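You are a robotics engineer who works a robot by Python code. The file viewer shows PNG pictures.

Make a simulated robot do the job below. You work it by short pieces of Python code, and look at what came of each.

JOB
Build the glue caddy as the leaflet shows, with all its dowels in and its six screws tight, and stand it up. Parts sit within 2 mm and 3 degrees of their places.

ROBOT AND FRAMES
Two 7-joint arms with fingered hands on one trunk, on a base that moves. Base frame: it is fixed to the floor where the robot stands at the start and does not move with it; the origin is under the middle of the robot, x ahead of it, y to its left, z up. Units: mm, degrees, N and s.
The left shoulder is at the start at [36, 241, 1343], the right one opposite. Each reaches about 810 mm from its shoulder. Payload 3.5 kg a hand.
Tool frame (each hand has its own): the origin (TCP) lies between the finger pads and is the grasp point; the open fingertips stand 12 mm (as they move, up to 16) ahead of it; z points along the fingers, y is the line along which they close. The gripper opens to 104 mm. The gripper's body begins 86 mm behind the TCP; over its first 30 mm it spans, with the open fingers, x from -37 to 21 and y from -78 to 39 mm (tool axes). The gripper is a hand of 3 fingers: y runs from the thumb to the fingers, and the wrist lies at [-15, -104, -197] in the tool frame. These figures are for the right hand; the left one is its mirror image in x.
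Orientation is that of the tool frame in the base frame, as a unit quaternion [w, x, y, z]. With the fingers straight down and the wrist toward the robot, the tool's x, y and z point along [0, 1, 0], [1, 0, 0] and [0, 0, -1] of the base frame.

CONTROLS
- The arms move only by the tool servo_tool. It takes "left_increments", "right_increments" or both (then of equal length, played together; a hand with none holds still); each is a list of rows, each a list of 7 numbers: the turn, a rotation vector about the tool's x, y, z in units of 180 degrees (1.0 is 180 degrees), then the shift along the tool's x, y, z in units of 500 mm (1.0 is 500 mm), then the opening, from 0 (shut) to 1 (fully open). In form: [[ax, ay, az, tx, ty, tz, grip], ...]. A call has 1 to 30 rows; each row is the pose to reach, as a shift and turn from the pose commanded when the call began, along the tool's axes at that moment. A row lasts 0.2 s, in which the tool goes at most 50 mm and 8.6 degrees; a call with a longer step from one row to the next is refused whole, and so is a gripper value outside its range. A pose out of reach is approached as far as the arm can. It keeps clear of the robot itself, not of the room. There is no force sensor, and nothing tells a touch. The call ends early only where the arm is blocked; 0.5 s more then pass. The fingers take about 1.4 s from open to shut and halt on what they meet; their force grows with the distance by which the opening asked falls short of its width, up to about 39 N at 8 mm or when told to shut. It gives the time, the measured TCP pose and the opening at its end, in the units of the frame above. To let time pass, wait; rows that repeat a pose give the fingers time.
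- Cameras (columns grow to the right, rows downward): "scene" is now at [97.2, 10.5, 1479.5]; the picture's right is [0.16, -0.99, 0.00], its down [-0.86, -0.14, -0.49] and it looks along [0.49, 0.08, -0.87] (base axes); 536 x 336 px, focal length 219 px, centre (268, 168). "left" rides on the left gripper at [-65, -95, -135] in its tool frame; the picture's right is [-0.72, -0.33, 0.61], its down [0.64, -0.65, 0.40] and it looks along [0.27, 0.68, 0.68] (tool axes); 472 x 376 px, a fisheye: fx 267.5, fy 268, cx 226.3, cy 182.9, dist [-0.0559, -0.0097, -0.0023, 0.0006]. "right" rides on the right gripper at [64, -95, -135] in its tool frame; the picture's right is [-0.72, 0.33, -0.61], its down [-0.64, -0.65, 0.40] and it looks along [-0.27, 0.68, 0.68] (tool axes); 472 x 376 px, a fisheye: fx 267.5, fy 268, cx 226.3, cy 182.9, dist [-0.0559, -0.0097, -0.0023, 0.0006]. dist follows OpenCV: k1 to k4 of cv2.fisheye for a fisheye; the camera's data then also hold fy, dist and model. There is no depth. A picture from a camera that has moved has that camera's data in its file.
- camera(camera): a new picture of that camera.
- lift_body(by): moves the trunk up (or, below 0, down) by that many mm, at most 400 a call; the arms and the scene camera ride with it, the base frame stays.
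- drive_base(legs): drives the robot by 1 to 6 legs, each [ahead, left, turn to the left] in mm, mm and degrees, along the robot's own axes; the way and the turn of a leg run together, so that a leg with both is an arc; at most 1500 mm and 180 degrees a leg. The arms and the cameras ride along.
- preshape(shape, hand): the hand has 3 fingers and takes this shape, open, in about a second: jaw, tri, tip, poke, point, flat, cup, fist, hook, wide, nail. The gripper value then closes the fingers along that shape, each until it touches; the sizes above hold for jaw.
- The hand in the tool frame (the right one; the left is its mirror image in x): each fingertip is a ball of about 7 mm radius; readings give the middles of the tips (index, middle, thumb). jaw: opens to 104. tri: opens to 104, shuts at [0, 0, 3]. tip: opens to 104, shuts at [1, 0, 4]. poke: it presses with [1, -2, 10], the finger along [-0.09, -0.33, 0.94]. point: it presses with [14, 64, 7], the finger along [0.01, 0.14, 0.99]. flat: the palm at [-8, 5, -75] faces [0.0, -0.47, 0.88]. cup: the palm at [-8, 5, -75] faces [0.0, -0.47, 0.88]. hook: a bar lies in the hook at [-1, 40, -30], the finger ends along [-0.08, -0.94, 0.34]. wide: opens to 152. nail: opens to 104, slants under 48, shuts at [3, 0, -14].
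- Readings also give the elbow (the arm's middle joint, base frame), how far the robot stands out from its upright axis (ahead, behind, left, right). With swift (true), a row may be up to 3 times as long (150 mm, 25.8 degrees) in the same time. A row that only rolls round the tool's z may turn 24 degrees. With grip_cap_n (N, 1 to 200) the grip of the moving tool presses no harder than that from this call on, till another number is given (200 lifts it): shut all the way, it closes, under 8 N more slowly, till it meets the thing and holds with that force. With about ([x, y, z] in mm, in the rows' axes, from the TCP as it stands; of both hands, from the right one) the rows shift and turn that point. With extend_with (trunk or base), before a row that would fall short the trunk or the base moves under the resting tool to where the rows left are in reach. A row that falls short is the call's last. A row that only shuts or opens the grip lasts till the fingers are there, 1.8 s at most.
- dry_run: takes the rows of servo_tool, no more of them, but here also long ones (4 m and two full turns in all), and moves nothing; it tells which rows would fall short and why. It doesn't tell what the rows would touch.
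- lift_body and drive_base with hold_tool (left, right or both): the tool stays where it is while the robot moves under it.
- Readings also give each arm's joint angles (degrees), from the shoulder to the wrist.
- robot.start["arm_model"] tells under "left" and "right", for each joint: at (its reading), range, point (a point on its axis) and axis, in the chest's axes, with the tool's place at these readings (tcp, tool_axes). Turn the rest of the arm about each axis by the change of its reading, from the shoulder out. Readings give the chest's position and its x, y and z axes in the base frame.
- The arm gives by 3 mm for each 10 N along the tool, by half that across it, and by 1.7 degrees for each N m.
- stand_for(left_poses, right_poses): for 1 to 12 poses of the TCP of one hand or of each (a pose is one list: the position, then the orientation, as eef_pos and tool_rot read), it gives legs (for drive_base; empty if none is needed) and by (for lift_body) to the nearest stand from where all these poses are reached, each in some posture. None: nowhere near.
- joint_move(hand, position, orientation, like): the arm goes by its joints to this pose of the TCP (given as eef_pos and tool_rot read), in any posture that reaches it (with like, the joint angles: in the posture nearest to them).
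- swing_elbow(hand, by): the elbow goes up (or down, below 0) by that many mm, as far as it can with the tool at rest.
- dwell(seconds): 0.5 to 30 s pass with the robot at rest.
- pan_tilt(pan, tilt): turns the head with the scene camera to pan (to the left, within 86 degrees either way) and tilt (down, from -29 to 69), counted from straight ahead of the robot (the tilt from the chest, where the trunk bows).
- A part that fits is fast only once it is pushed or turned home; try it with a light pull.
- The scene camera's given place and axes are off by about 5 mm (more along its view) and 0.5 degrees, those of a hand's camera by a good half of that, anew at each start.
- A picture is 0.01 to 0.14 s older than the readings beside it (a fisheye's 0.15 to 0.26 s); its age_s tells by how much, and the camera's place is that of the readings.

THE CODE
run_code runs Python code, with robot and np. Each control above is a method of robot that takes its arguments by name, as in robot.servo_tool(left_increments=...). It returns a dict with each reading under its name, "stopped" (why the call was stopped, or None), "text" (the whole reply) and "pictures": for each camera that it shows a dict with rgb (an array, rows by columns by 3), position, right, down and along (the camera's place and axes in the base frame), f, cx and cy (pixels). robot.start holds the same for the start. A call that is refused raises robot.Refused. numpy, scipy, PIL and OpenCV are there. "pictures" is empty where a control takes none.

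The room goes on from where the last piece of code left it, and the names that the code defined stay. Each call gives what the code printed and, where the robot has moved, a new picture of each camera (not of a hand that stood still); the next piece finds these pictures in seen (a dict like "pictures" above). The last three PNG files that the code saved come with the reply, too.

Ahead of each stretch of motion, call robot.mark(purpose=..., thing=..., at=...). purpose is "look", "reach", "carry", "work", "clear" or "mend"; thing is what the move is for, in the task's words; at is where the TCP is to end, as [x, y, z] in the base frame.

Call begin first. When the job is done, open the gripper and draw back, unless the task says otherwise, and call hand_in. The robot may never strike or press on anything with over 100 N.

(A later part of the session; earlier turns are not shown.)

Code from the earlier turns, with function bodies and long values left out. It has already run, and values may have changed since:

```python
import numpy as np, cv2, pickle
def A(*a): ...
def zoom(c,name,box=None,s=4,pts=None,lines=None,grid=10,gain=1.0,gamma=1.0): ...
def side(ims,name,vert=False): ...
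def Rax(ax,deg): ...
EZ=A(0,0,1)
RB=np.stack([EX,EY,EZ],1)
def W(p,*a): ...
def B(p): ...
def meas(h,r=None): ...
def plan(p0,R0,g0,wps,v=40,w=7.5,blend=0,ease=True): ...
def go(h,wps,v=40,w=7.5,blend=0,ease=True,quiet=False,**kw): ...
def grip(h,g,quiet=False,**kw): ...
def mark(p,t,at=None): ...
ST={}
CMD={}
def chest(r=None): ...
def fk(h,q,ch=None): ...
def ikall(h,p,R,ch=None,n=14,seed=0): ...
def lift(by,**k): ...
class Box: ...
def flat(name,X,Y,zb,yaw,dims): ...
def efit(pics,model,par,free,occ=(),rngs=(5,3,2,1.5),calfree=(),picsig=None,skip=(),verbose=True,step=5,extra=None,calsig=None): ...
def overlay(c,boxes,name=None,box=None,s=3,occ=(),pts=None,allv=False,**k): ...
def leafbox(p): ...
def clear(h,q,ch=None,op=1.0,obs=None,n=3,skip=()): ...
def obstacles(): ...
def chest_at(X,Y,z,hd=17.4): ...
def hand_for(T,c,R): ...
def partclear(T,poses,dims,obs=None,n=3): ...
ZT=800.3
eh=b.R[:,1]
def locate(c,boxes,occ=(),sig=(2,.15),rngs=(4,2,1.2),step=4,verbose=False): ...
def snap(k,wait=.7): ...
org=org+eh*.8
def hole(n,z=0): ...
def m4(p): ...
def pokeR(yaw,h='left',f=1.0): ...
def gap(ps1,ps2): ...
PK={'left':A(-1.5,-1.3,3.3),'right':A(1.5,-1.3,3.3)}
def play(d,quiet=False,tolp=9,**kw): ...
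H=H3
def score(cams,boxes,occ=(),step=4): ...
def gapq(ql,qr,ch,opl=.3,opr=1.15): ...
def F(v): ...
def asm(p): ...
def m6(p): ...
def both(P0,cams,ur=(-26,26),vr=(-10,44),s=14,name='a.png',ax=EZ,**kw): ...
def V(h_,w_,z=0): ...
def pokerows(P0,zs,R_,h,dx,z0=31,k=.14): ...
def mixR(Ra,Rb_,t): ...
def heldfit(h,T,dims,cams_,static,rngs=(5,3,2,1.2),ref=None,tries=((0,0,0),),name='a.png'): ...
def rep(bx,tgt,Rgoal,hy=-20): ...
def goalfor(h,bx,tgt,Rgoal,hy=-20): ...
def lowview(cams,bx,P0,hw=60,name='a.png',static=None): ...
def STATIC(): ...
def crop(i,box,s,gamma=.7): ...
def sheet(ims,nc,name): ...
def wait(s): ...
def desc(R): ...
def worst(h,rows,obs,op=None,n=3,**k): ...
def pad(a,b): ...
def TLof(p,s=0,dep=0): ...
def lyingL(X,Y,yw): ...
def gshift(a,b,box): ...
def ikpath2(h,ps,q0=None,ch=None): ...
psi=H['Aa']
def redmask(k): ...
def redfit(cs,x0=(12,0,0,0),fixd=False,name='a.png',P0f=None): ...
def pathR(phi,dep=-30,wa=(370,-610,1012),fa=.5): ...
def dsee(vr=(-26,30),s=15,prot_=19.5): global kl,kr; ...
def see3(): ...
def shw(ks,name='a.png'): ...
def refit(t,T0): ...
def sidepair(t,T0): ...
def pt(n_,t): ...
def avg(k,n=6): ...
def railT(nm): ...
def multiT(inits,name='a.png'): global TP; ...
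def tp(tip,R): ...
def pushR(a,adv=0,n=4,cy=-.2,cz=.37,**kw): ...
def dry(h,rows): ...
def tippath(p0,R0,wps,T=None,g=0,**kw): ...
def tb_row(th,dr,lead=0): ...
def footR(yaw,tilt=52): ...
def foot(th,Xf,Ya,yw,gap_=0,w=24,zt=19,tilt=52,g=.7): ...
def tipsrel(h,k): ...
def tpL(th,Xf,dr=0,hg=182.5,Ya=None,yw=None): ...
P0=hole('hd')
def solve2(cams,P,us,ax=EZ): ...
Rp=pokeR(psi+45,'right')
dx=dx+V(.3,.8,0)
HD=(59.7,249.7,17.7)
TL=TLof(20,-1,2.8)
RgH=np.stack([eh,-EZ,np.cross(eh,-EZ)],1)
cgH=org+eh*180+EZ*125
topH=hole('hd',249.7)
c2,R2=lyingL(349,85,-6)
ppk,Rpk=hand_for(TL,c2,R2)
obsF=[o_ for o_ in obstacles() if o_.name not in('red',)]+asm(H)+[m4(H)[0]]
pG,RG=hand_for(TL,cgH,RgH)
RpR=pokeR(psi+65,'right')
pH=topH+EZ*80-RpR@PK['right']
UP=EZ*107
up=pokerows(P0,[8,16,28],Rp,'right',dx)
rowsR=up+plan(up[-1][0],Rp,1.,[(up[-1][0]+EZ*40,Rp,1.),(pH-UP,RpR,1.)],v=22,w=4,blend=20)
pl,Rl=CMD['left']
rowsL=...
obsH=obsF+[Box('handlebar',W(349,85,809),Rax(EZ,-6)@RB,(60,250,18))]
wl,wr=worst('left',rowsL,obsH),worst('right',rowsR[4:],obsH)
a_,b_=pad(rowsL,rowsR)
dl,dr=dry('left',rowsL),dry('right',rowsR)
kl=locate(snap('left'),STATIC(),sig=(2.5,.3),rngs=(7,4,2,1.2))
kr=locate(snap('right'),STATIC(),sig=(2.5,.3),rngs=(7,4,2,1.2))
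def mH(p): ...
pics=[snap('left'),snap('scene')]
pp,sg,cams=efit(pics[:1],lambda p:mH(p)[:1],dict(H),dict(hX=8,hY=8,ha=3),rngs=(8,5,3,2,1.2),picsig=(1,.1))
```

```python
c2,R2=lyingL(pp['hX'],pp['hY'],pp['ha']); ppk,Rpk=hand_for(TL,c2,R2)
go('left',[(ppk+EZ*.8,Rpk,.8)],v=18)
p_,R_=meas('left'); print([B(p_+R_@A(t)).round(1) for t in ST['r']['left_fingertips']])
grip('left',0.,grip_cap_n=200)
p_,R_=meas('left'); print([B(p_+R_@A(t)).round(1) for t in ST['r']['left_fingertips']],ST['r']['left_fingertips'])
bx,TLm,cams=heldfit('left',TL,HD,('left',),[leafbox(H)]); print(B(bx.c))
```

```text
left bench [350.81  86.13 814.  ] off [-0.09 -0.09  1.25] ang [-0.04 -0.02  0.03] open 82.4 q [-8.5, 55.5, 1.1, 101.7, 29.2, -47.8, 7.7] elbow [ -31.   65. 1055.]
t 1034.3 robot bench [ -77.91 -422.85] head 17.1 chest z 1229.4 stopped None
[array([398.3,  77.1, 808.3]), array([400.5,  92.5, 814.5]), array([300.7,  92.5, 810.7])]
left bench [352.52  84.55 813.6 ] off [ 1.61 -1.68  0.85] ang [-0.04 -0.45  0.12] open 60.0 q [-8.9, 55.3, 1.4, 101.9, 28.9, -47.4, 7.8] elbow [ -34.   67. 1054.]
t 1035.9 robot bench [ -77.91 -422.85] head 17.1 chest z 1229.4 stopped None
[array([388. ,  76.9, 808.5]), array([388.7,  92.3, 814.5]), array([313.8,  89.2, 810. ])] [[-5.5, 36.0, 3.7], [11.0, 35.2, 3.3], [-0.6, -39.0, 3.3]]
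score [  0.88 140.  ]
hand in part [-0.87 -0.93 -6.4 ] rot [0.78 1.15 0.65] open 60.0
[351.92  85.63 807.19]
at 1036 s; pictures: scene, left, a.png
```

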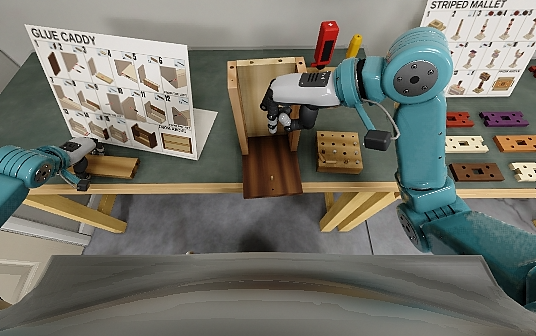

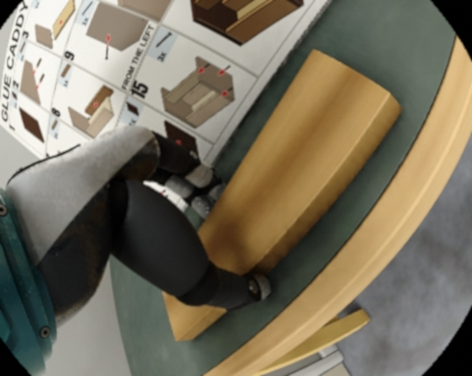

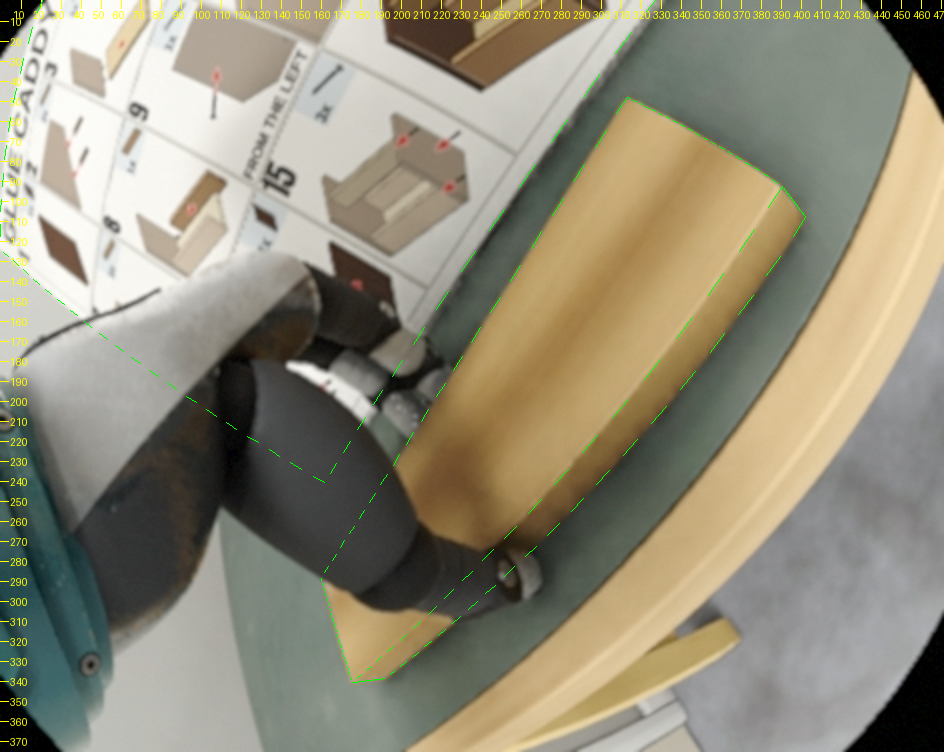

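```python
mark('carry','handle bar',pG)
lift(107)
bx,TLm,cams=heldfit('left',TLm,HD,('left','scene','right'),[leafbox(H)]+m6(H)); print(B(bx.c),ST['r']['left_fingertips'])
p_,R_=meas('left'); print([(bx.R.T@(p_+R_@A(t)-bx.c)).round(1) for t in ST['r']['left_fingertips']])
```

```text
left bench [352.67  86.71 917.3 ] off [0. 0. 0.] ang [0. 0. 0.] open 0.0 q [-4.9, 54.4, -3.5, 97.2, 29.7, -48.2, 5.8] elbow [ -34.   61. 1155.]
right bench [ 298.24 -435.41 1149.8 ] off [0. 0. 0.] ang [0. 0. 0.] open 0.0 q [41.6, 27.5, -36.2, 124.5, 67.8, -73.7, -2.5] elbow [ 149. -791. 1135.]
t 1037.8 robot bench [ -77.91 -422.85] head 17.1 chest z 1337.5 stopped None
score [   0.58 1015.  ]
hand in part [-3.16 -1.11 -5.2 ] rot [1.41 3.26 0.08] open 0.0
[350.04  88.26 911.92] [[-5.6, 8.0, 4.8], [11.0, 9.7, 3.5], [0.0, -5.6, 2.8]]
[array([-10.6,  -5.1,   1.7]), array([-13. ,  10.3,  -4.5]), array([ 2.6, -0.2, -3. ])]
at 1038 s; pictures: scene, right, left, a.png
```

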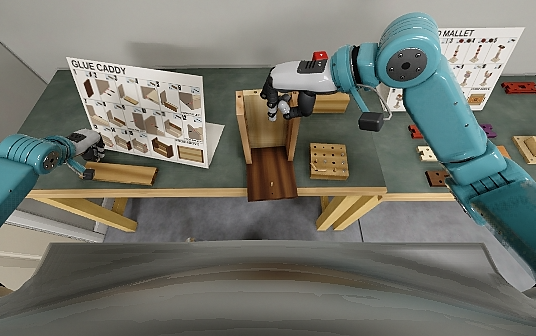

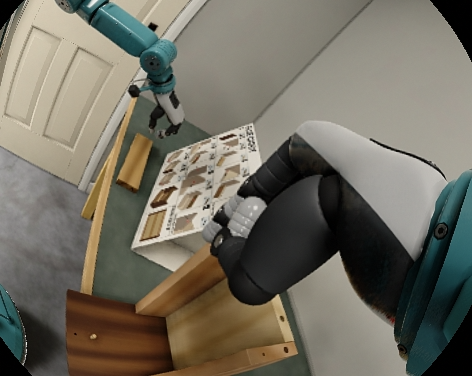

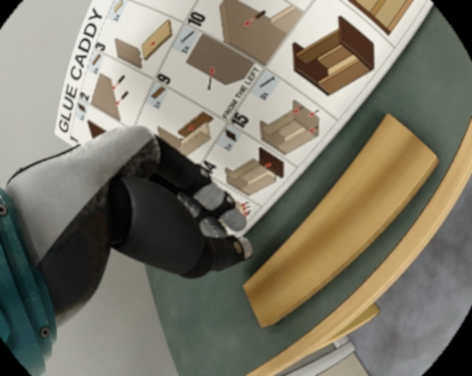

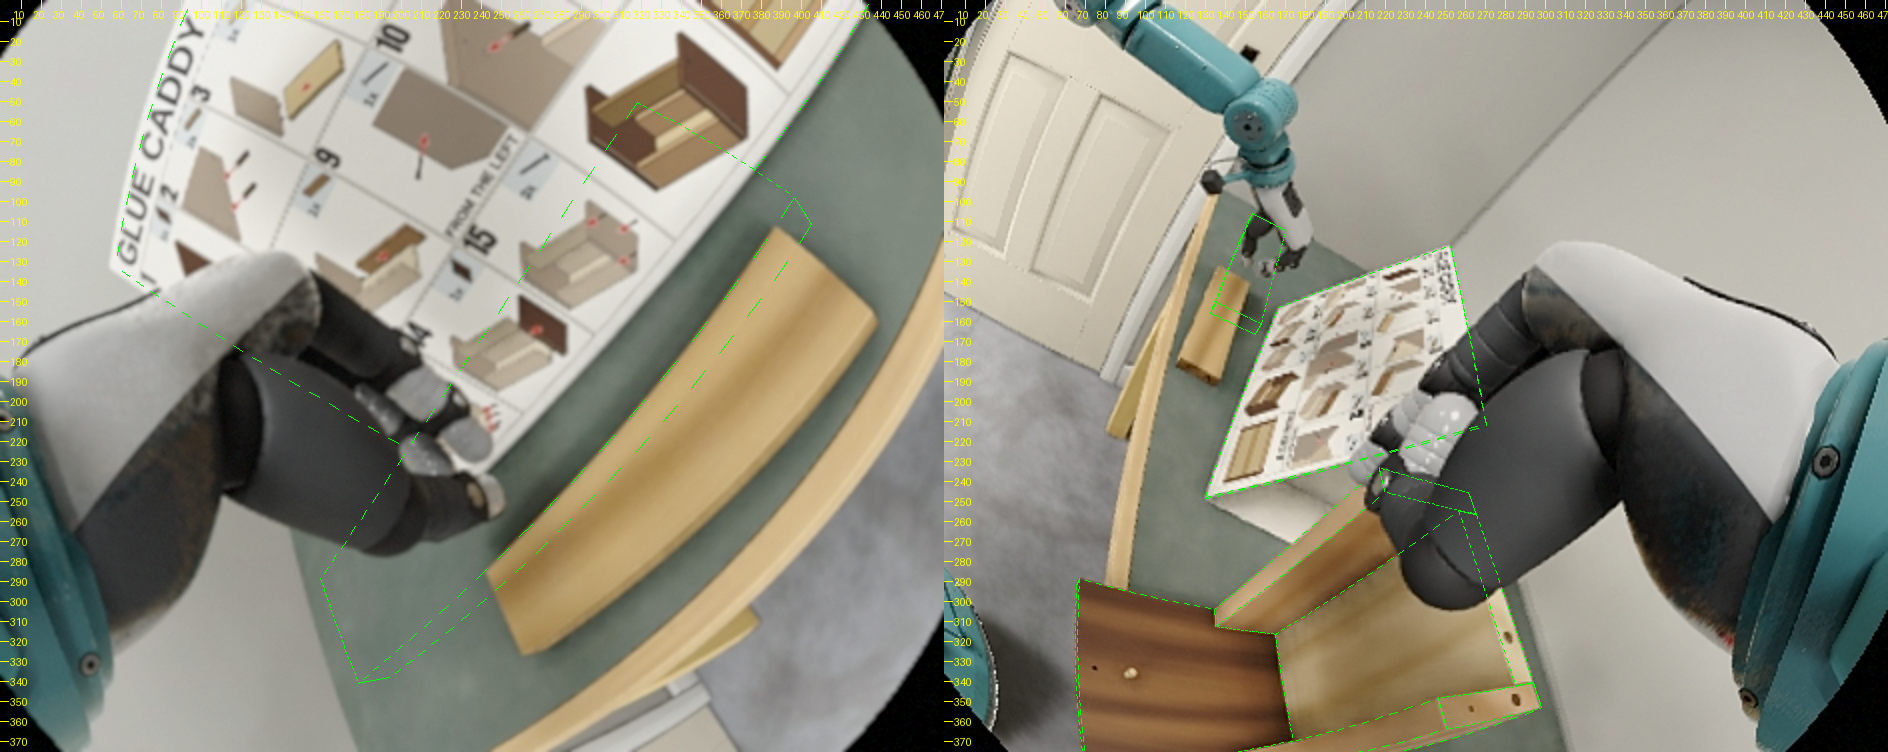

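```python
kl=snap('left'); best=[]
for hx,hy_,ha in ((351,87,-6),(340,87,-6),(360,87,-6),(350,75,-10)):
    H2=dict(H); H2.update(hX=hx,hY=hy_,ha=ha)
    pp,sg,cams=efit([kl],lambda p:mH(p)[:1],H2,dict(hX=8,hY=8,ha=3),rngs=(10,8,5,3,2,1.2),picsig=(1,.1),verbose=False); best.append((score(cams,mH(pp)[:1])[0],pp,cams)); print(round(best[-1][0],2),[round(pp[k_],1) for k_ in ('hX','hY','ha')])
_,pp,cams=max(best,key=lambda b:b[0])
kr=avg(snap('right'))
side([overlay(cams[0],mH(pp),None,s=1.6,gamma=.7),zoom(kr,None,(110,165,145,200),17,gamma=.7)],'a.png')
for pit in (6,10,14):
    TL_=TLof(pit,-1,2.8); pG_,RG_=hand_for(TL_,cgH,RgH); c2,R2=lyingL(pp['hX'],pp['hY'],pp['ha']); pk_,Rk_=hand_for(TL_,c2,R2)
    print(pit,[(round(m),q.round().tolist()) for m,q in ikall('left',pG_,RG_,chest())[:2]],[(round(m),q.round().tolist()) for m,q in ikall('left',pk_,Rk_,chest())[:1]],dry('left',[(pk_,Rk_,.8)]))
```

```text
0.85 [np.float64(349.8), np.float64(87.6), np.float64(-6.0)]
0.85 [np.float64(349.6), np.float64(87.6), np.float64(-6.0)]
0.84 [np.float64(349.9), np.float64(87.6), np.float64(-6.0)]
0.84 [np.float64(349.8), np.float64(87.4), np.float64(-6.1)]
6 [(51, [16.0, 35.0, -70.0, 93.0, 63.0, 22.0, 53.0]), (51, [14.0, 34.0, -67.0, 93.0, 59.0, 21.0, 56.0])] [(66, [5.0, 47.0, -12.0, 68.0, 58.0, -32.0, -21.0])] ok
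10 [(47, [13.0, 35.0, -65.0, 97.0, 70.0, 16.0, 42.0]), (47, [6.0, 32.0, -55.0, 97.0, 49.0, 10.0, 58.0])] [(69, [4.0, 47.0, -13.0, 71.0, 48.0, -31.0, -13.0])] ok
14 [(44, [7.0, 33.0, -56.0, 100.0, 85.0, 7.0, 20.0]), (44, [2.0, 29.0, -48.0, 100.0, 39.0, 1.0, 62.0])] [(70, [24.0, 63.0, -61.0, 74.0, 23.0, -19.0, 41.0])] ok
at 1038 s; pictures: scene, a.png
```

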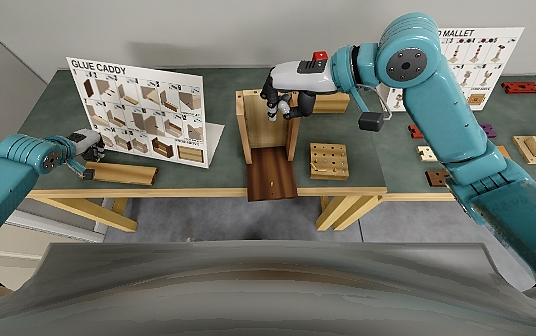

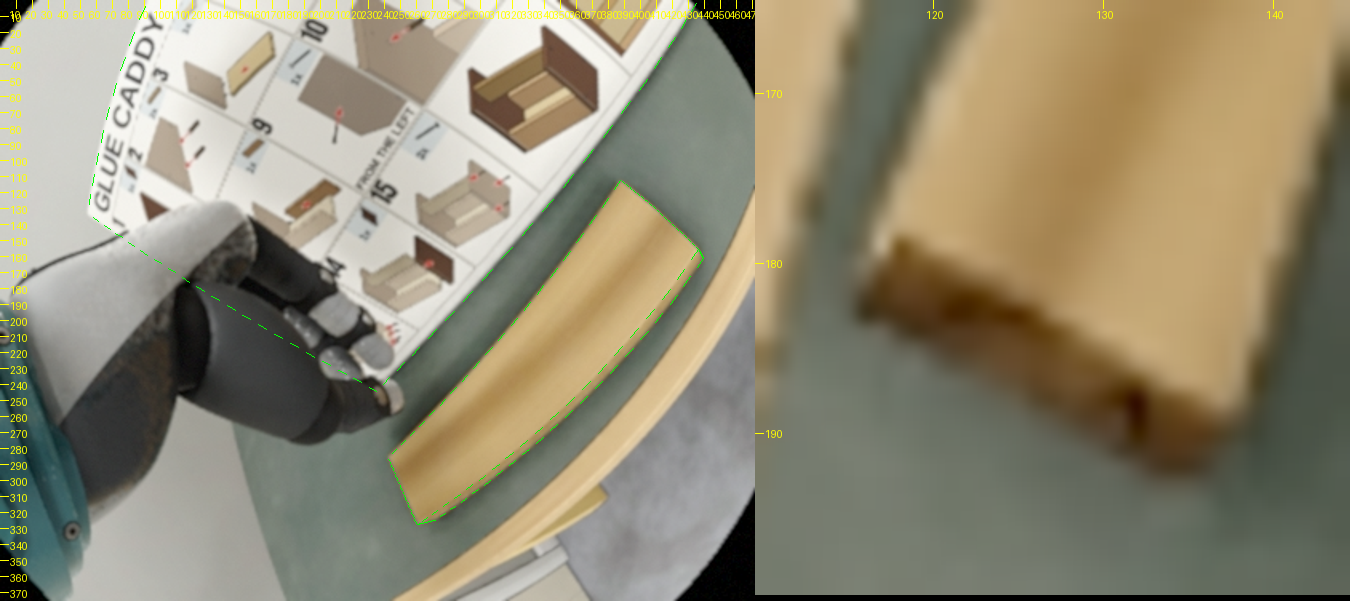

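```python
TL=TLof(6,-.5,2.8); c2,R2=lyingL(350.5,87.3,-6.0); ppk,Rpk=hand_for(TL,c2,R2); print(B(ppk))
pl,Rl=CMD['left']
mark('mend','handle bar',ppk)
rows=[(pl-EZ*z_,mixR(Rl,Rpk,f_),g_) for z_,f_,g_ in ((2,.1,.3),(8,.3,.55),(18,.55,.75),(32,.8,.8))]+plan(pl-EZ*32,mixR(Rl,Rpk,.8),.8,[(ppk+EZ*22,Rpk,.8),(ppk-EZ*3.5,Rpk,.76)],v=16)
print(worst('left',rows,[o_ for o_ in obsF if o_.name!='table']))
play({'left':rows})
p_,R_=meas('left'); print([B(p_+R_@A(t)).round(1) for t in ST['r']['left_fingertips']])
grip('left',0.,grip_cap_n=25)
p_,R_=meas('left'); print([B(p_+R_@A(t)).round(1) for t in ST['r']['left_fingertips']],ST['r']['left_fingertips'])
bx,TLm,cams=heldfit('left',TL,HD,('left',),[leafbox(H)]); print(B(bx.c),[(bx.R.T@(p_+R_@A(t)-bx.c)).round(1) for t in ST['r']['left_fingertips']])
```

```text
[350.45  86.8  811.95]
(np.float64(0.1), 48, [(19, 'fing', 'leaf'), (91, 'palm', 'leaf'), (105, 'thumb', 'leaf')])
left bench [349.25  86.52 811.7 ] off [-1.19 -0.28  3.25] ang [ 0.04 -0.37  0.04] open 81.8 q [5.3, 47.9, -13.9, 68.0, 58.9, -30.5, -20.4] elbow [  -1.   35. 1133.]
t 1040.5 robot bench [ -78.04 -422.92] head 17.1 chest z 1336.4 stopped None
[array([393.3,  76.3, 807.1]), array([397.2,  93.3, 809.2]), array([302. ,  91.7, 807.4])]
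left bench [351.76  86.15 810.6 ] off [ 1.31 -0.65  2.15] ang [ 0.04 -0.37  0.04] open 65.7 q [5.5, 47.8, -14.0, 67.9, 58.7, -30.5, -20.3] elbow [  -2.   35. 1130.]
t 1041.2 robot bench [ -77.91 -422.85] head 17.1 chest z 1336.3 stopped None
[array([392.1,  76.6, 806.4]), array([392.2,  93.5, 808. ]), array([310. ,  91. , 807.6])] [[-5.8, 41.1, 3.9], [11.1, 39.4, 4.0], [0.2, -42.1, 2.8]]
score [  0.87 156.  ]
hand in part [-0.7   0.24 -2.41] rot [0.44 1.27 0.34] open 65.7
[351.11  86.   808.17] [array([-41.7,  -5.4,   2.9]), array([-40.1,  11.4,   1.4]), array([41.4,  1. , -0.6])]
at 1041 s; pictures: scene, left, a.png
```

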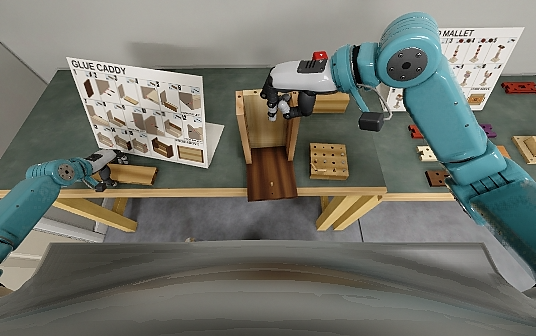

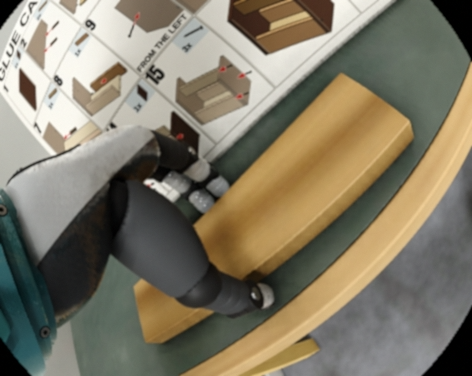

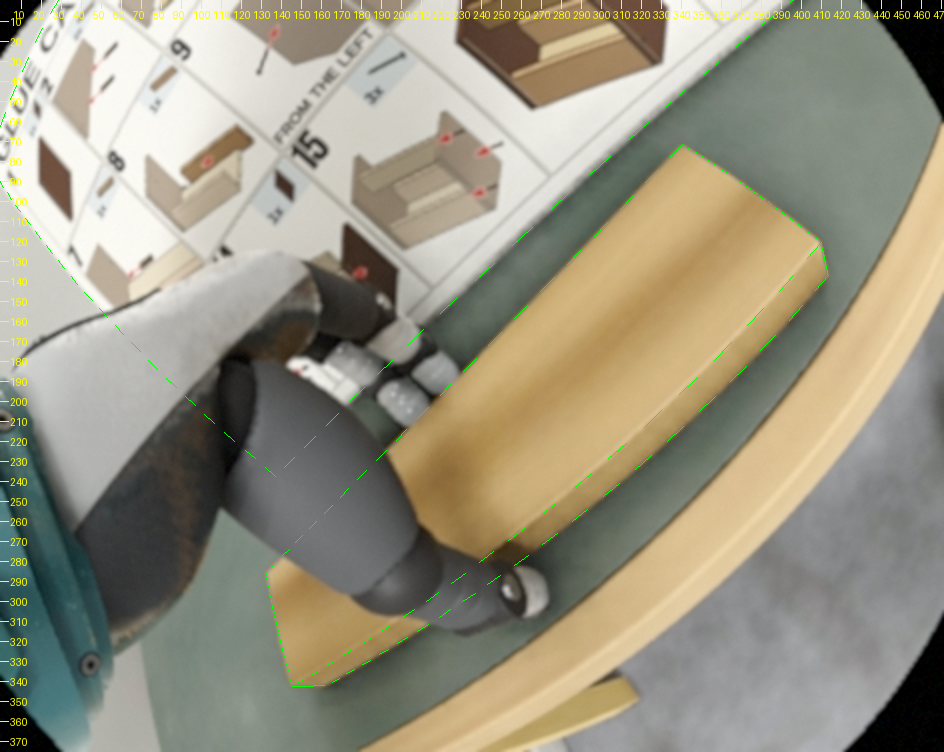

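```python
pl,Rl=CMD['left']
play({'left':[(pl+EZ*1.2,Rl,0)]*4},grip_cap_n=200,quiet=True)
p_,R_=meas('left'); print(ST['r']['left_opening'],[B(p_+R_@A(t)).round(1) for t in ST['r']['left_fingertips']],ST['r']['left_fingertips'])
if ST['r']['left_opening']<61.5:
    mark('carry','handle bar',pG)
    play({'left':[(pl+EZ*z_,Rl,0) for z_ in (3,7,12,17)]},quiet=True)
p_,R_=meas('left'); print(ST['r']['left_opening'],ST['r']['left_fingertips'])
bx,TLm,cams=heldfit('left',TL,HD,('left','right','scene'),[leafbox(H)]+m6(H)); print(B(bx.c),[(bx.R.T@(p_+R_@A(t)-bx.c)).round(1) for t in ST['r']['left_fingertips']])
```

```text
45.9 [array([381.9,  79.5, 807.7]), array([384.3,  94.7, 809.5]), array([314.1,  90.9, 809.4])] [[-4.4, 32.4, 3.8], [11.1, 33.2, 3.7], [0.1, -36.2, 2.5]]
44.1 [[-4.4, 32.4, 3.8], [11.1, 33.2, 3.7], [0.1, -36.2, 2.5]]
score [   0.7 1022. ]
hand in part [-2.34  2.47 -5.45] rot [-0.06  1.15  1.05] open 44.1
[347.13  85.32 822.61] [array([-34.6,  -2.1,  -0.6]), array([-35.7,  13.3,  -2.3]), array([33.9,  3.5, -3.7])]
at 1044 s; pictures: scene, left, a.png
```

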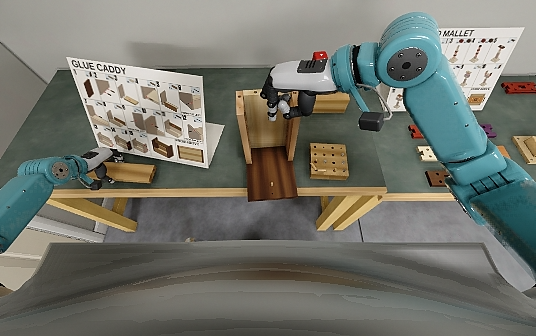

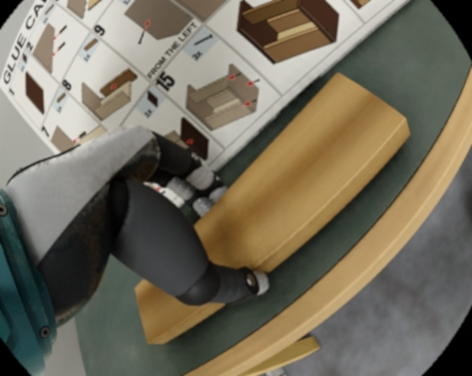

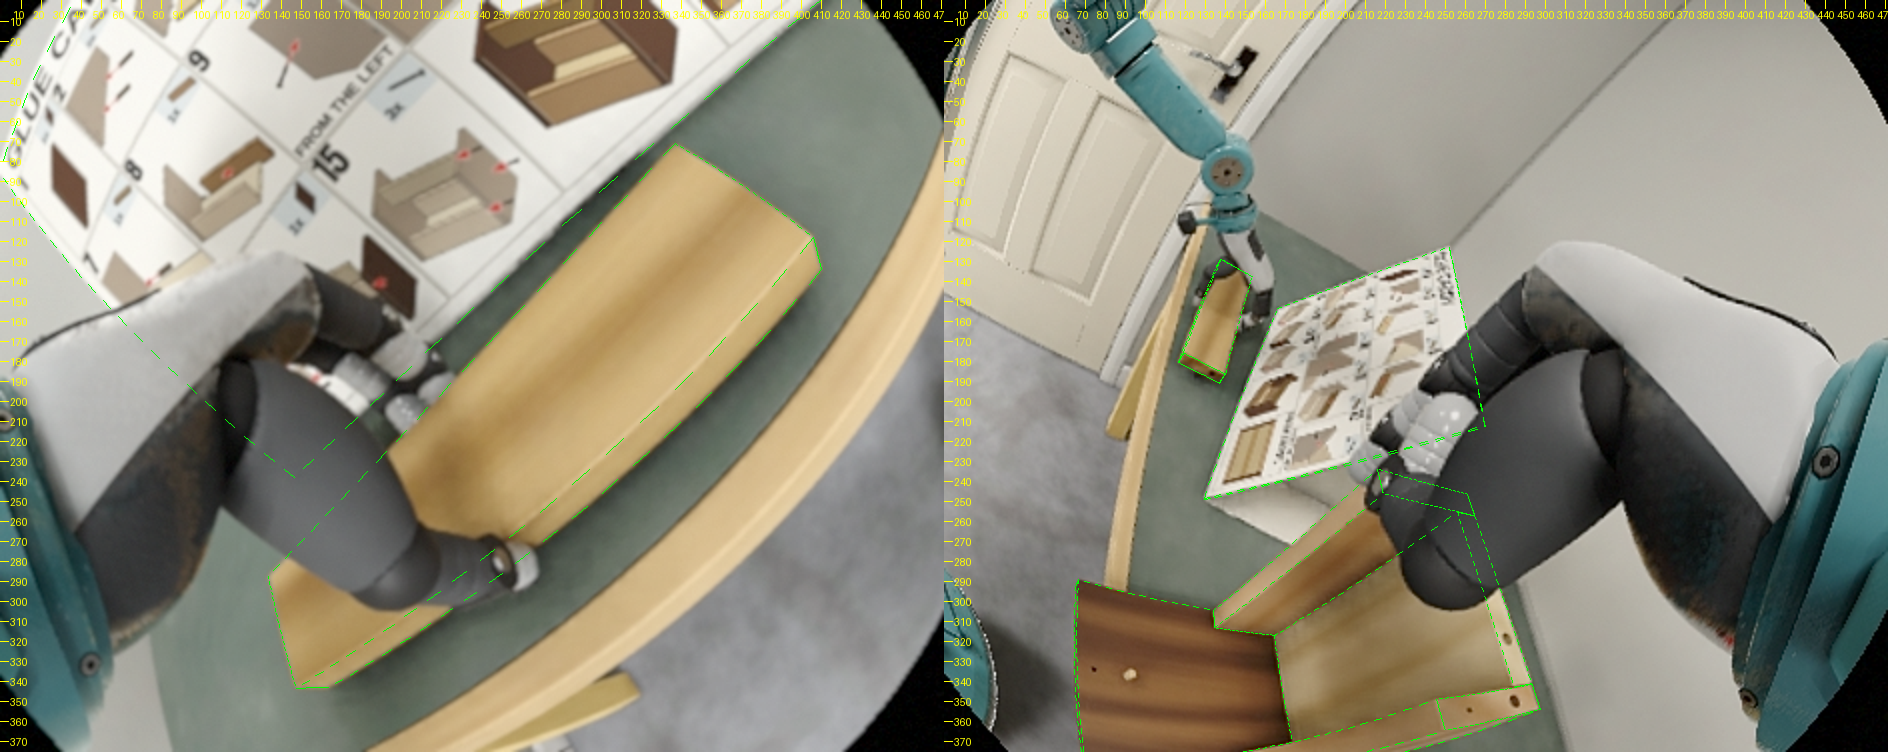

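```python
n1=avg(snap('left'),3); wait(2); n2=avg(snap('left'),3)
print(gshift(n1,n2,(315,55,365,100)),gshift(n1,n2,(385,100,425,150)),gshift(n1,n2,(125,310,175,355)),ST['r']['left_fingertips'],ST['r']['left_opening'])
zoom(n2,'a.png',(150,140,290,320),5,gamma=.8)
pl,Rl=CMD['left']
pPre,RPre=hand_for(TLm,cgH+V(0,18,40),RgH)
obsC=obsF+[Box('dowel',hole('hd',9),RB,(8,8,18))]
for wps in ([(W(335,70,900),mixR(Rl,RPre,.12),0),(W(318,-120,965),mixR(Rl,RPre,.7),0),(W(295,-320,985),RPre,0),(pPre,RPre,0)],):
    psD=plan(pl,Rl,0,wps,blend=50,v=30,w=5); r2=ikpath2('left',psD)
    for r_,p_ in list(zip(r2,psD))[::3]+[(r2[-1],psD[-1])]: print(B(p_[0]).round(),r_[0].round(),round(r_[1],1),clear('left',r_[0],None,.6,obsF,n=1),partclear(TLm,[p_],HD,obsC))
    print(len(psD),dry('left',psD),gapq(r2[-1][0],A(ST['r']['right_joint angles']),chest(),.6,.3)[0])
```

```text
(array([2.16, 1.87], dtype=float32), 0.989) (array([1.5, 2.7], dtype=float32), 0.998) (array([-0.31, -2.53], dtype=float32), 0.965) [[-4.4, 32.4, 3.8], [11.1, 33.2, 3.7], [1.6, -34.2, 3.4]] 43.9
[348.  84. 839.] [  6.  58. -24.  75.  63. -28.  -9.] 0.0 [(41, 'fing', 'leaf')] [(19, 'table'), (43, 'leaf'), (174, 'leafback')]
[334.  53. 902.] [  1.  72. -25.  86.  88. -25. -10.] 0.0 [(80, 'fing', 'leaf')] [(55, 'table'), (91, 'leaf'), (179, 'leafback')]
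[329.   2. 923.] [ -8.  48.  10.  89.  82. -52. -15.] 0.0 [(86, 'fing', 'leaf')] [(49, 'table'), (82, 'leaf'), (173, 'leafback')]
[324. -52. 942.] [ -9.  42.  13.  91.  88. -57. -13.] 0.0 [(89, 'fing', 'leaf')] [(44, 'table'), (72, 'leaf'), (170, 'leafback')]
[ 319. -107.  959.] [ -9.  35.  14.  93.  95. -58. -10.] 0.0 [(91, 'fing', 'leaf')] [(46, 'table'), (63, 'leaf'), (165, 'railL')]
[ 311. -183.  971.] [-12.  29.   9.  98. 100. -53.  -7.] 0.0 [(87, 'fing', 'leaf')] [(50, 'table'), (54, 'leaf'), (119, 'railL')]
[ 301. -270.  980.] [-13.  23.  -1. 102. 104. -44.  -7.] 0.0 [(84, 'fing', 'leaf')] [(56, 'table'), (67, 'leaf'), (71, 'railL')]
[ 290. -357.  983.] [-13.  19. -14. 103. 107. -32. -11.] 0.0 [(26, 'fing', 'railL')] [(42, 'side'), (58, 'railL'), (60, 'table')]
[ 282. -411.  981.] [-11.  16. -22. 103. 103. -24. -11.] 0.0 [(27, 'fing', 'railL')] [(22, 'dowel'), (40, 'side'), (58, 'table')]
[ 282. -411.  981.] [-11.  16. -22. 103. 103. -24. -11.] 0.0 [(27, 'fing', 'railL')] [(22, 'dowel'), (40, 'side'), (58, 'table')]
25 ok (166, 'fing', 'thumb')
at 1046 s; pictures: scene, a.png
```

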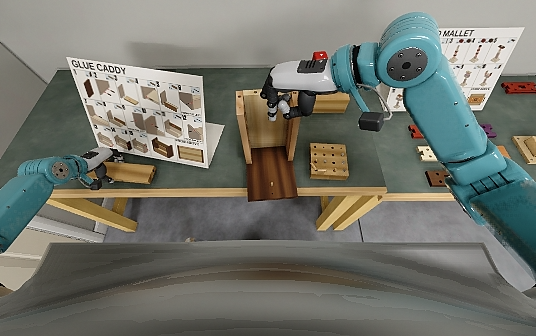

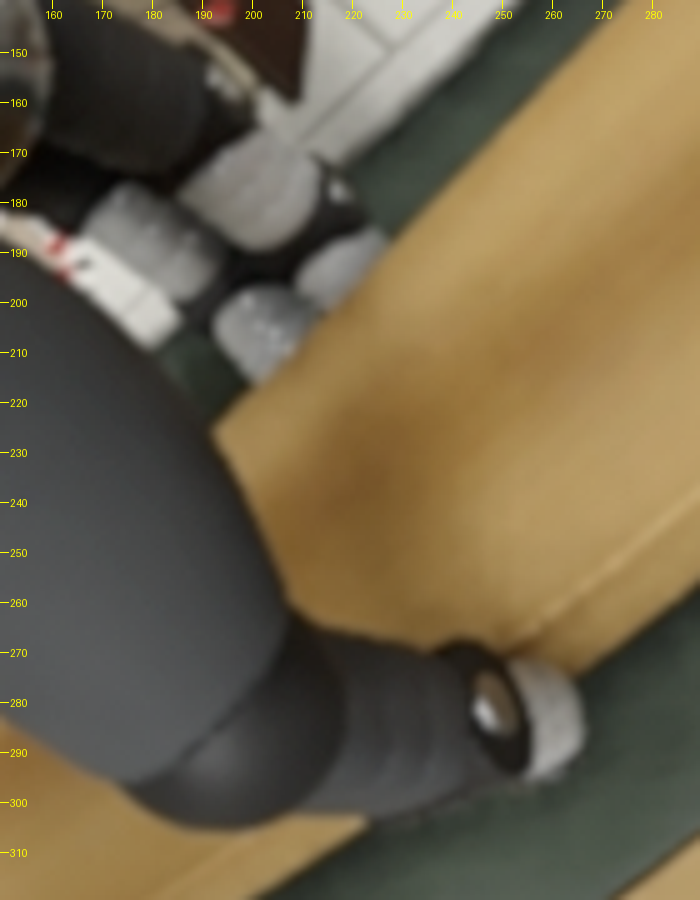

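```python
bx1,T1_,_=heldfit('left',TLm,HD,('left',),[leafbox(H)],name=None)
wait(2); n3=avg(snap('left'),3)
print(gshift(n2,n3,(315,55,365,100)),gshift(n2,n3,(385,100,425,150)),gshift(n2,n3,(125,310,175,355)),gshift(n2,n3,(150,20,260,110)),gshift(n1,n2,(150,20,260,110)),ST['r']['left_fingertips'],ST['r']['left_opening'])
bx2,T2_,_=heldfit('left',T1_,HD,('left',),[leafbox(H)],name=None)
sheet([crop(c_,(170,170,280,310),4,.8) for c_ in (n1,n2,n3)],3,'a.png')
```

```text
score [  0.79 169.  ]
hand in part [ 0.06 -0.46 -5.15] rot [-0.37 -0.05 -0.93] open 43.9
(array([ 0.02, -0.03], dtype=float32), 1.0) (array([ 0.01, -0.01], dtype=float32), 1.0) (array([ 0.02, -0.03], dtype=float32), 1.0) (array([ 0.01, -0.02], dtype=float32), 1.0) (array([3.8 , 1.41], dtype=float32), 0.985) [[-4.4, 32.4, 3.8], [11.1, 33.2, 3.7], [1.6, -34.2, 3.4]] 43.9
score [  0.8 169. ]
hand in part [ 0.24 -0.57 -5.17] rot [ 0.02  0.08 -0.  ] open 43.9
at 1048 s; pictures: scene, a.png
```

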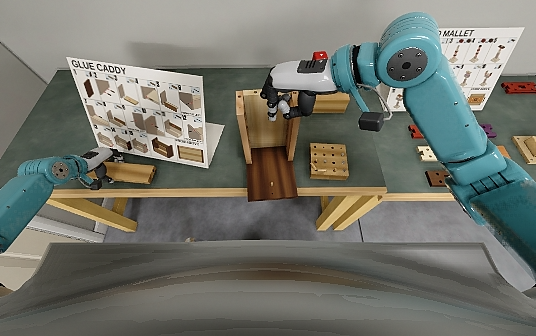

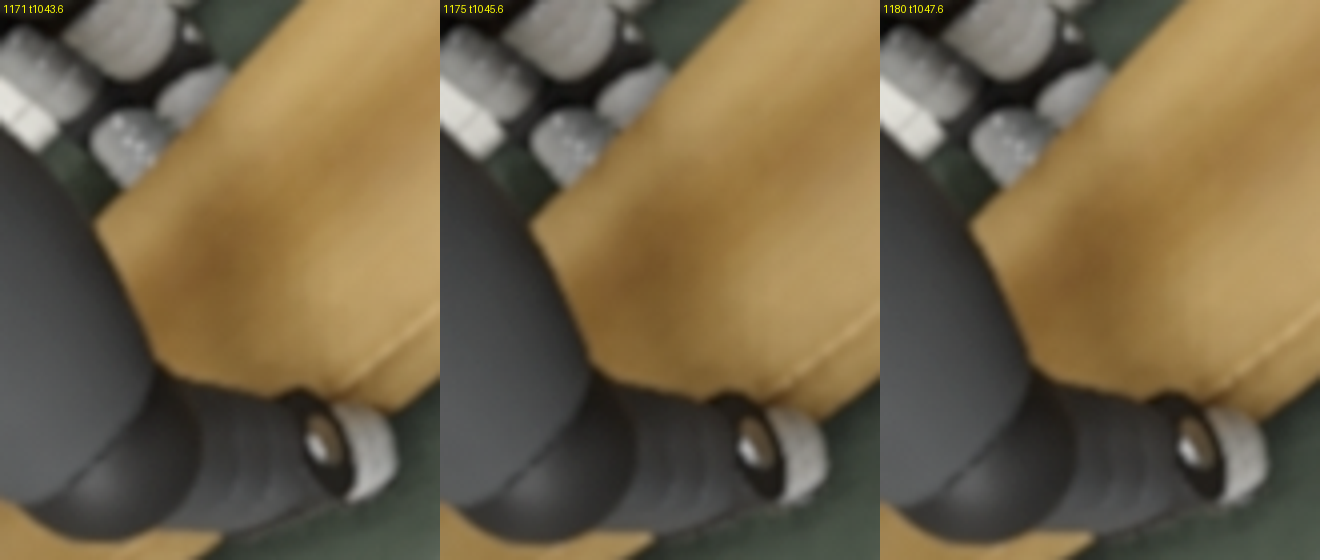

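```python
TLm=T2_; pPre,RPre=hand_for(TLm,cgH+V(0,14,40),RgH)
wps=[(W(342,70,900),mixR(Rl,RPre,.12),0),(W(325,-120,965),mixR(Rl,RPre,.7),0),(W(298,-320,985),RPre,0),(pPre,RPre,0)]
psD=plan(pl,Rl,0,wps,blend=50,v=30,w=5); pc_=partclear(TLm,psD[2:],HD,obsC); print(pc_,dry('left',psD)); assert pc_[0][0]>15
mark('carry','handle bar',pG)
play({'left':psD})
bx,TLc,cams=heldfit('left',TLm,HD,('left','right','scene'),m6(H),ref=TLm)
tgt=hole('hd'); lo=rep(bx,tgt,RgH,hy=-15); print(ST['r']['left_fingertips'])
```

```text
[(22, 'dowel'), (40, 'side'), (42, 'table')] ok
left bench [ 278.71 -415.46  983.3 ] off [-1.14 -0.26 -0.57] ang [ 0.29 -0.38 -0.16] open 43.5 q [-12.6, 13.6, -20.0, 104.0, 96.0, -26.8, -5.6] elbow [ -93. -119. 1043.]
t 1052.9 robot bench [ -77.94 -422.95] head 17.1 chest z 1335.1 stopped None
score [  0.66 958.  ]
hand in part [-0.55  1.01 -0.97] rot [-0.5   0.02  0.81] open 43.5
hole - dowel foot (h,w,z) [ 2.82 17.48 41.07] turn (h,w,z) [ 0.24  0.41 -0.14]
[[-4.4, 32.4, 3.8], [11.1, 33.2, 3.7], [-0.5, -35.8, 2.6]]
at 1053 s; pictures: scene, left, a.png
```

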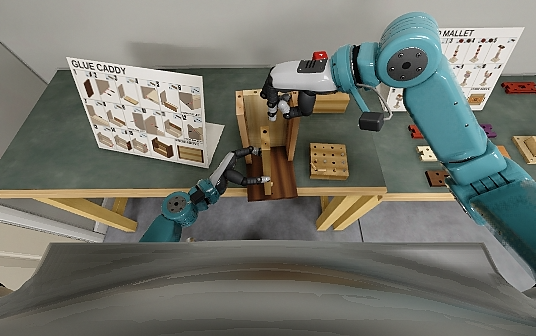

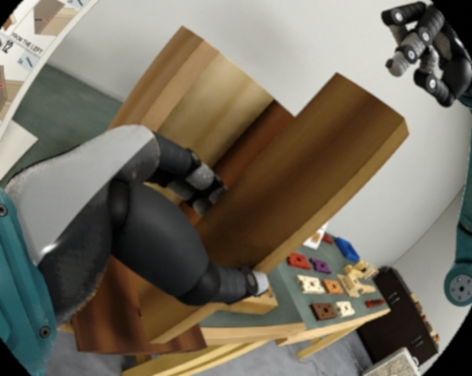

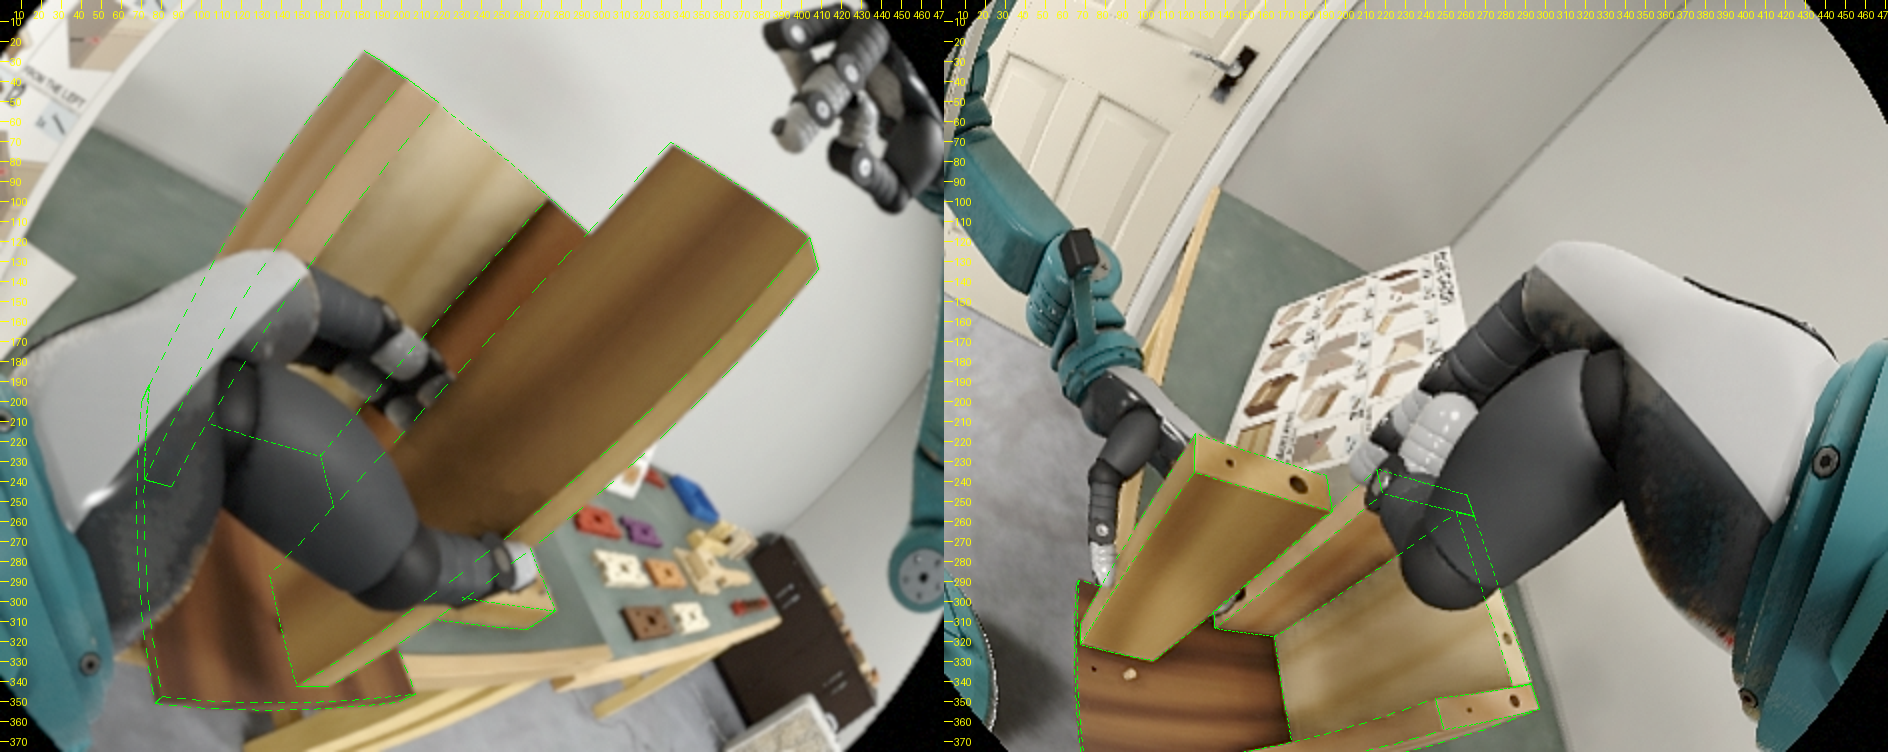

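```python
p_,R_=goalfor('left',bx,tgt+V(0,.5,22.5),RgH,hy=-15)
go('left',[(p_,R_,0.)],v=8)
bx,TLc,cams=heldfit('left',TLc,HD,('left','right','scene'),m6(H),ref=TLm,name=None)
lo=rep(bx,tgt,RgH,hy=-15); lowview(cams,bx,tgt+V(15,0,10),hw=55)
top=bx.c+bx.R@A(-15,-124.85,0); print('top',F(top-tgt))
```

```text
left bench [ 283.07 -432.65  964.3 ] off [-0.07 -0.11 -0.92] ang [-0.04  0.04  0.22] open 43.7 q [-10.8, 11.8, -22.7, 98.8, 101.3, -24.7, -13.1] elbow [ -83. -131. 1041.]
t 1054.5 robot bench [ -77.91 -422.85] head 17.1 chest z 1334.9 stopped None
score [  0.65 950.  ]
hand in part [-2.82  0.87 -2.17] rot [-0.45 -0.91 -0.24] open 43.7
hole - dowel foot (h,w,z) [-0.08 -1.29 22.17] turn (h,w,z) [ 0.24 -0.61 -0.56]
top [  2.56  -0.23 271.85]
at 1055 s; pictures: scene, left, a.png
```

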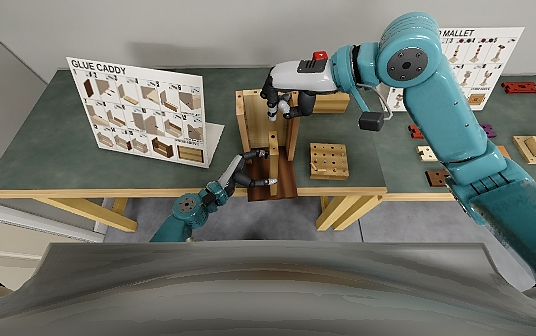

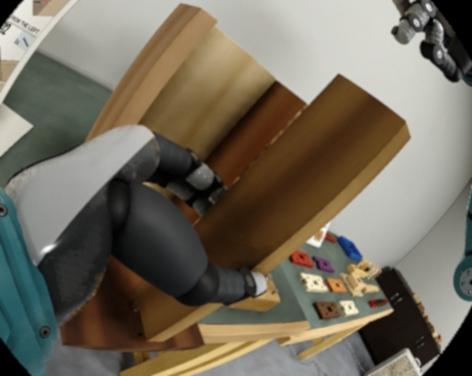

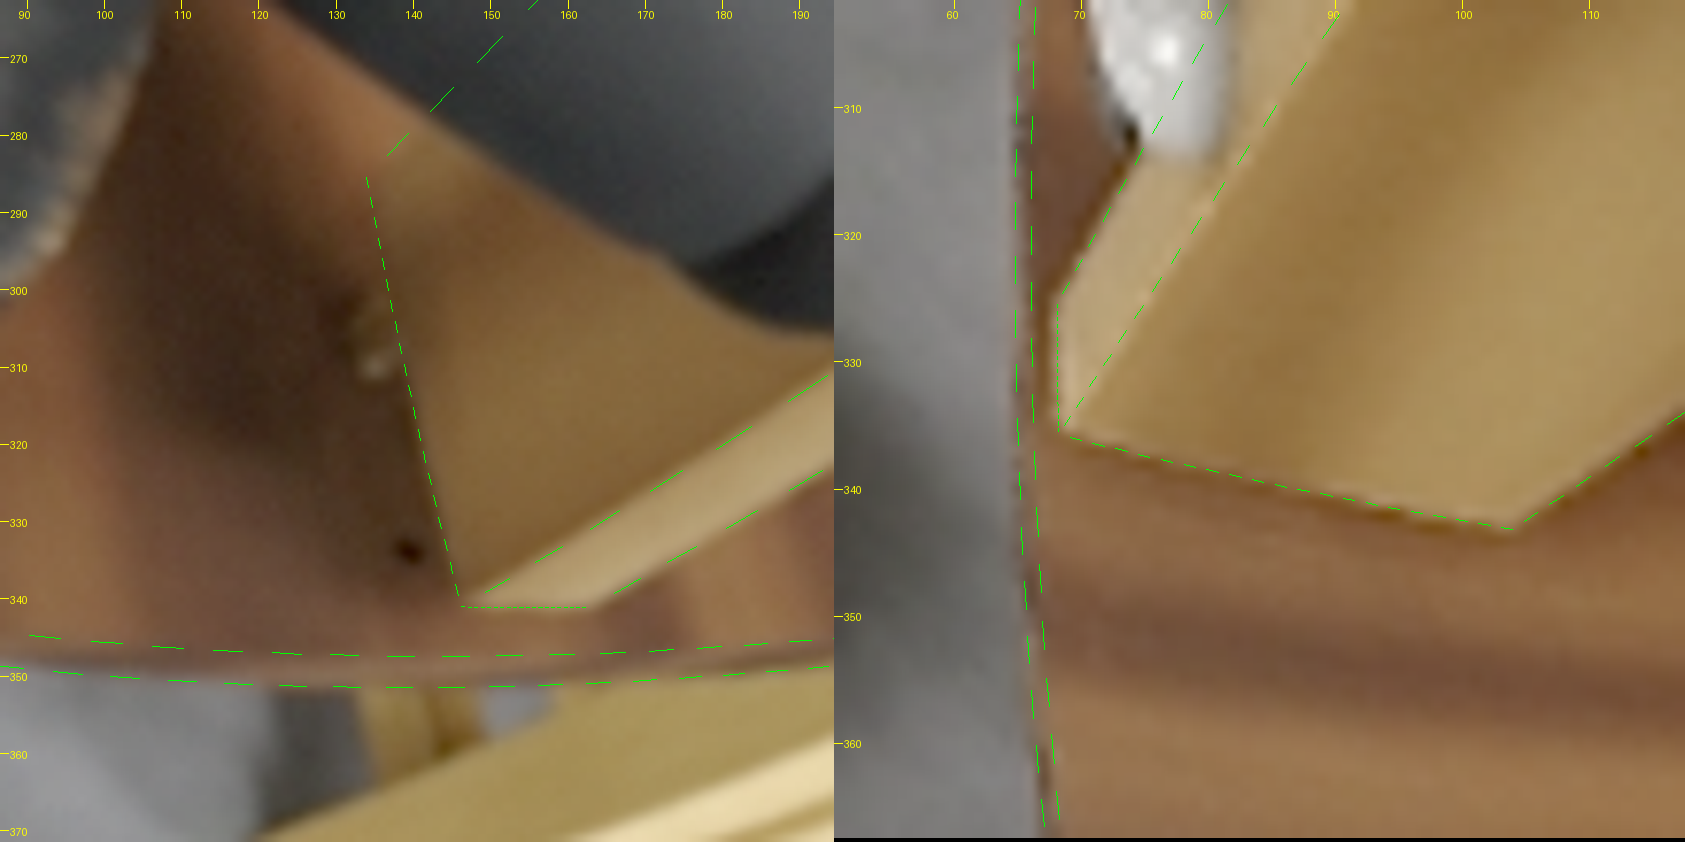

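```python
p1,R1=goalfor('left',bx,tgt+V(0,-.1,21),RgH,hy=-15)
mark('carry','handle bar',p1-EZ*10)
r=play({'left':[(p1,R1,0.),(p1-EZ*3,R1,0.),(p1-EZ*6,R1,0.),(p1-EZ*9,R1,0.)]})
bx,TLc,cams=heldfit('left',TLc,HD,('left','right','scene'),m6(H),ref=TLm,name=None)
lo=rep(bx,tgt,RgH,hy=-15); lowview(cams,bx,tgt+V(15,0,10),hw=55)
top=bx.c+bx.R@A(-15,-124.85,0); print('top',F(top-tgt),'lag',F(meas('left')[0]-CMD['left'][0]),ST['r']['left_fingertips'])
```

```text
left bench [ 283.5  -431.94  956.3 ] off [-0.82 -0.04  1.1 ] ang [ 0.07 -0.07  0.17] open 43.6 q [-9.9, 13.0, -24.6, 97.2, 104.9, -22.5, -15.8] elbow [ -78. -130. 1040.]
t 1055.7 robot bench [ -77.91 -422.85] head 17.1 chest z 1335.1 stopped None
score [  0.67 955.  ]
hand in part [-1.95  0.91 -2.8 ] rot [ 0.09 -0.84  0.05] open 43.6
hole - dowel foot (h,w,z) [ 0.24  0.79 14.  ] turn (h,w,z) [-0.64  0.18  0.02]
top [ -0.55  -2.01 263.68] lag [0.82 0.02 1.1 ] [[-4.4, 32.4, 3.8], [10.1, 32.5, 4.1], [1.0, -35.1, 3.1]]
at 1056 s; pictures: scene, left, a.png
```

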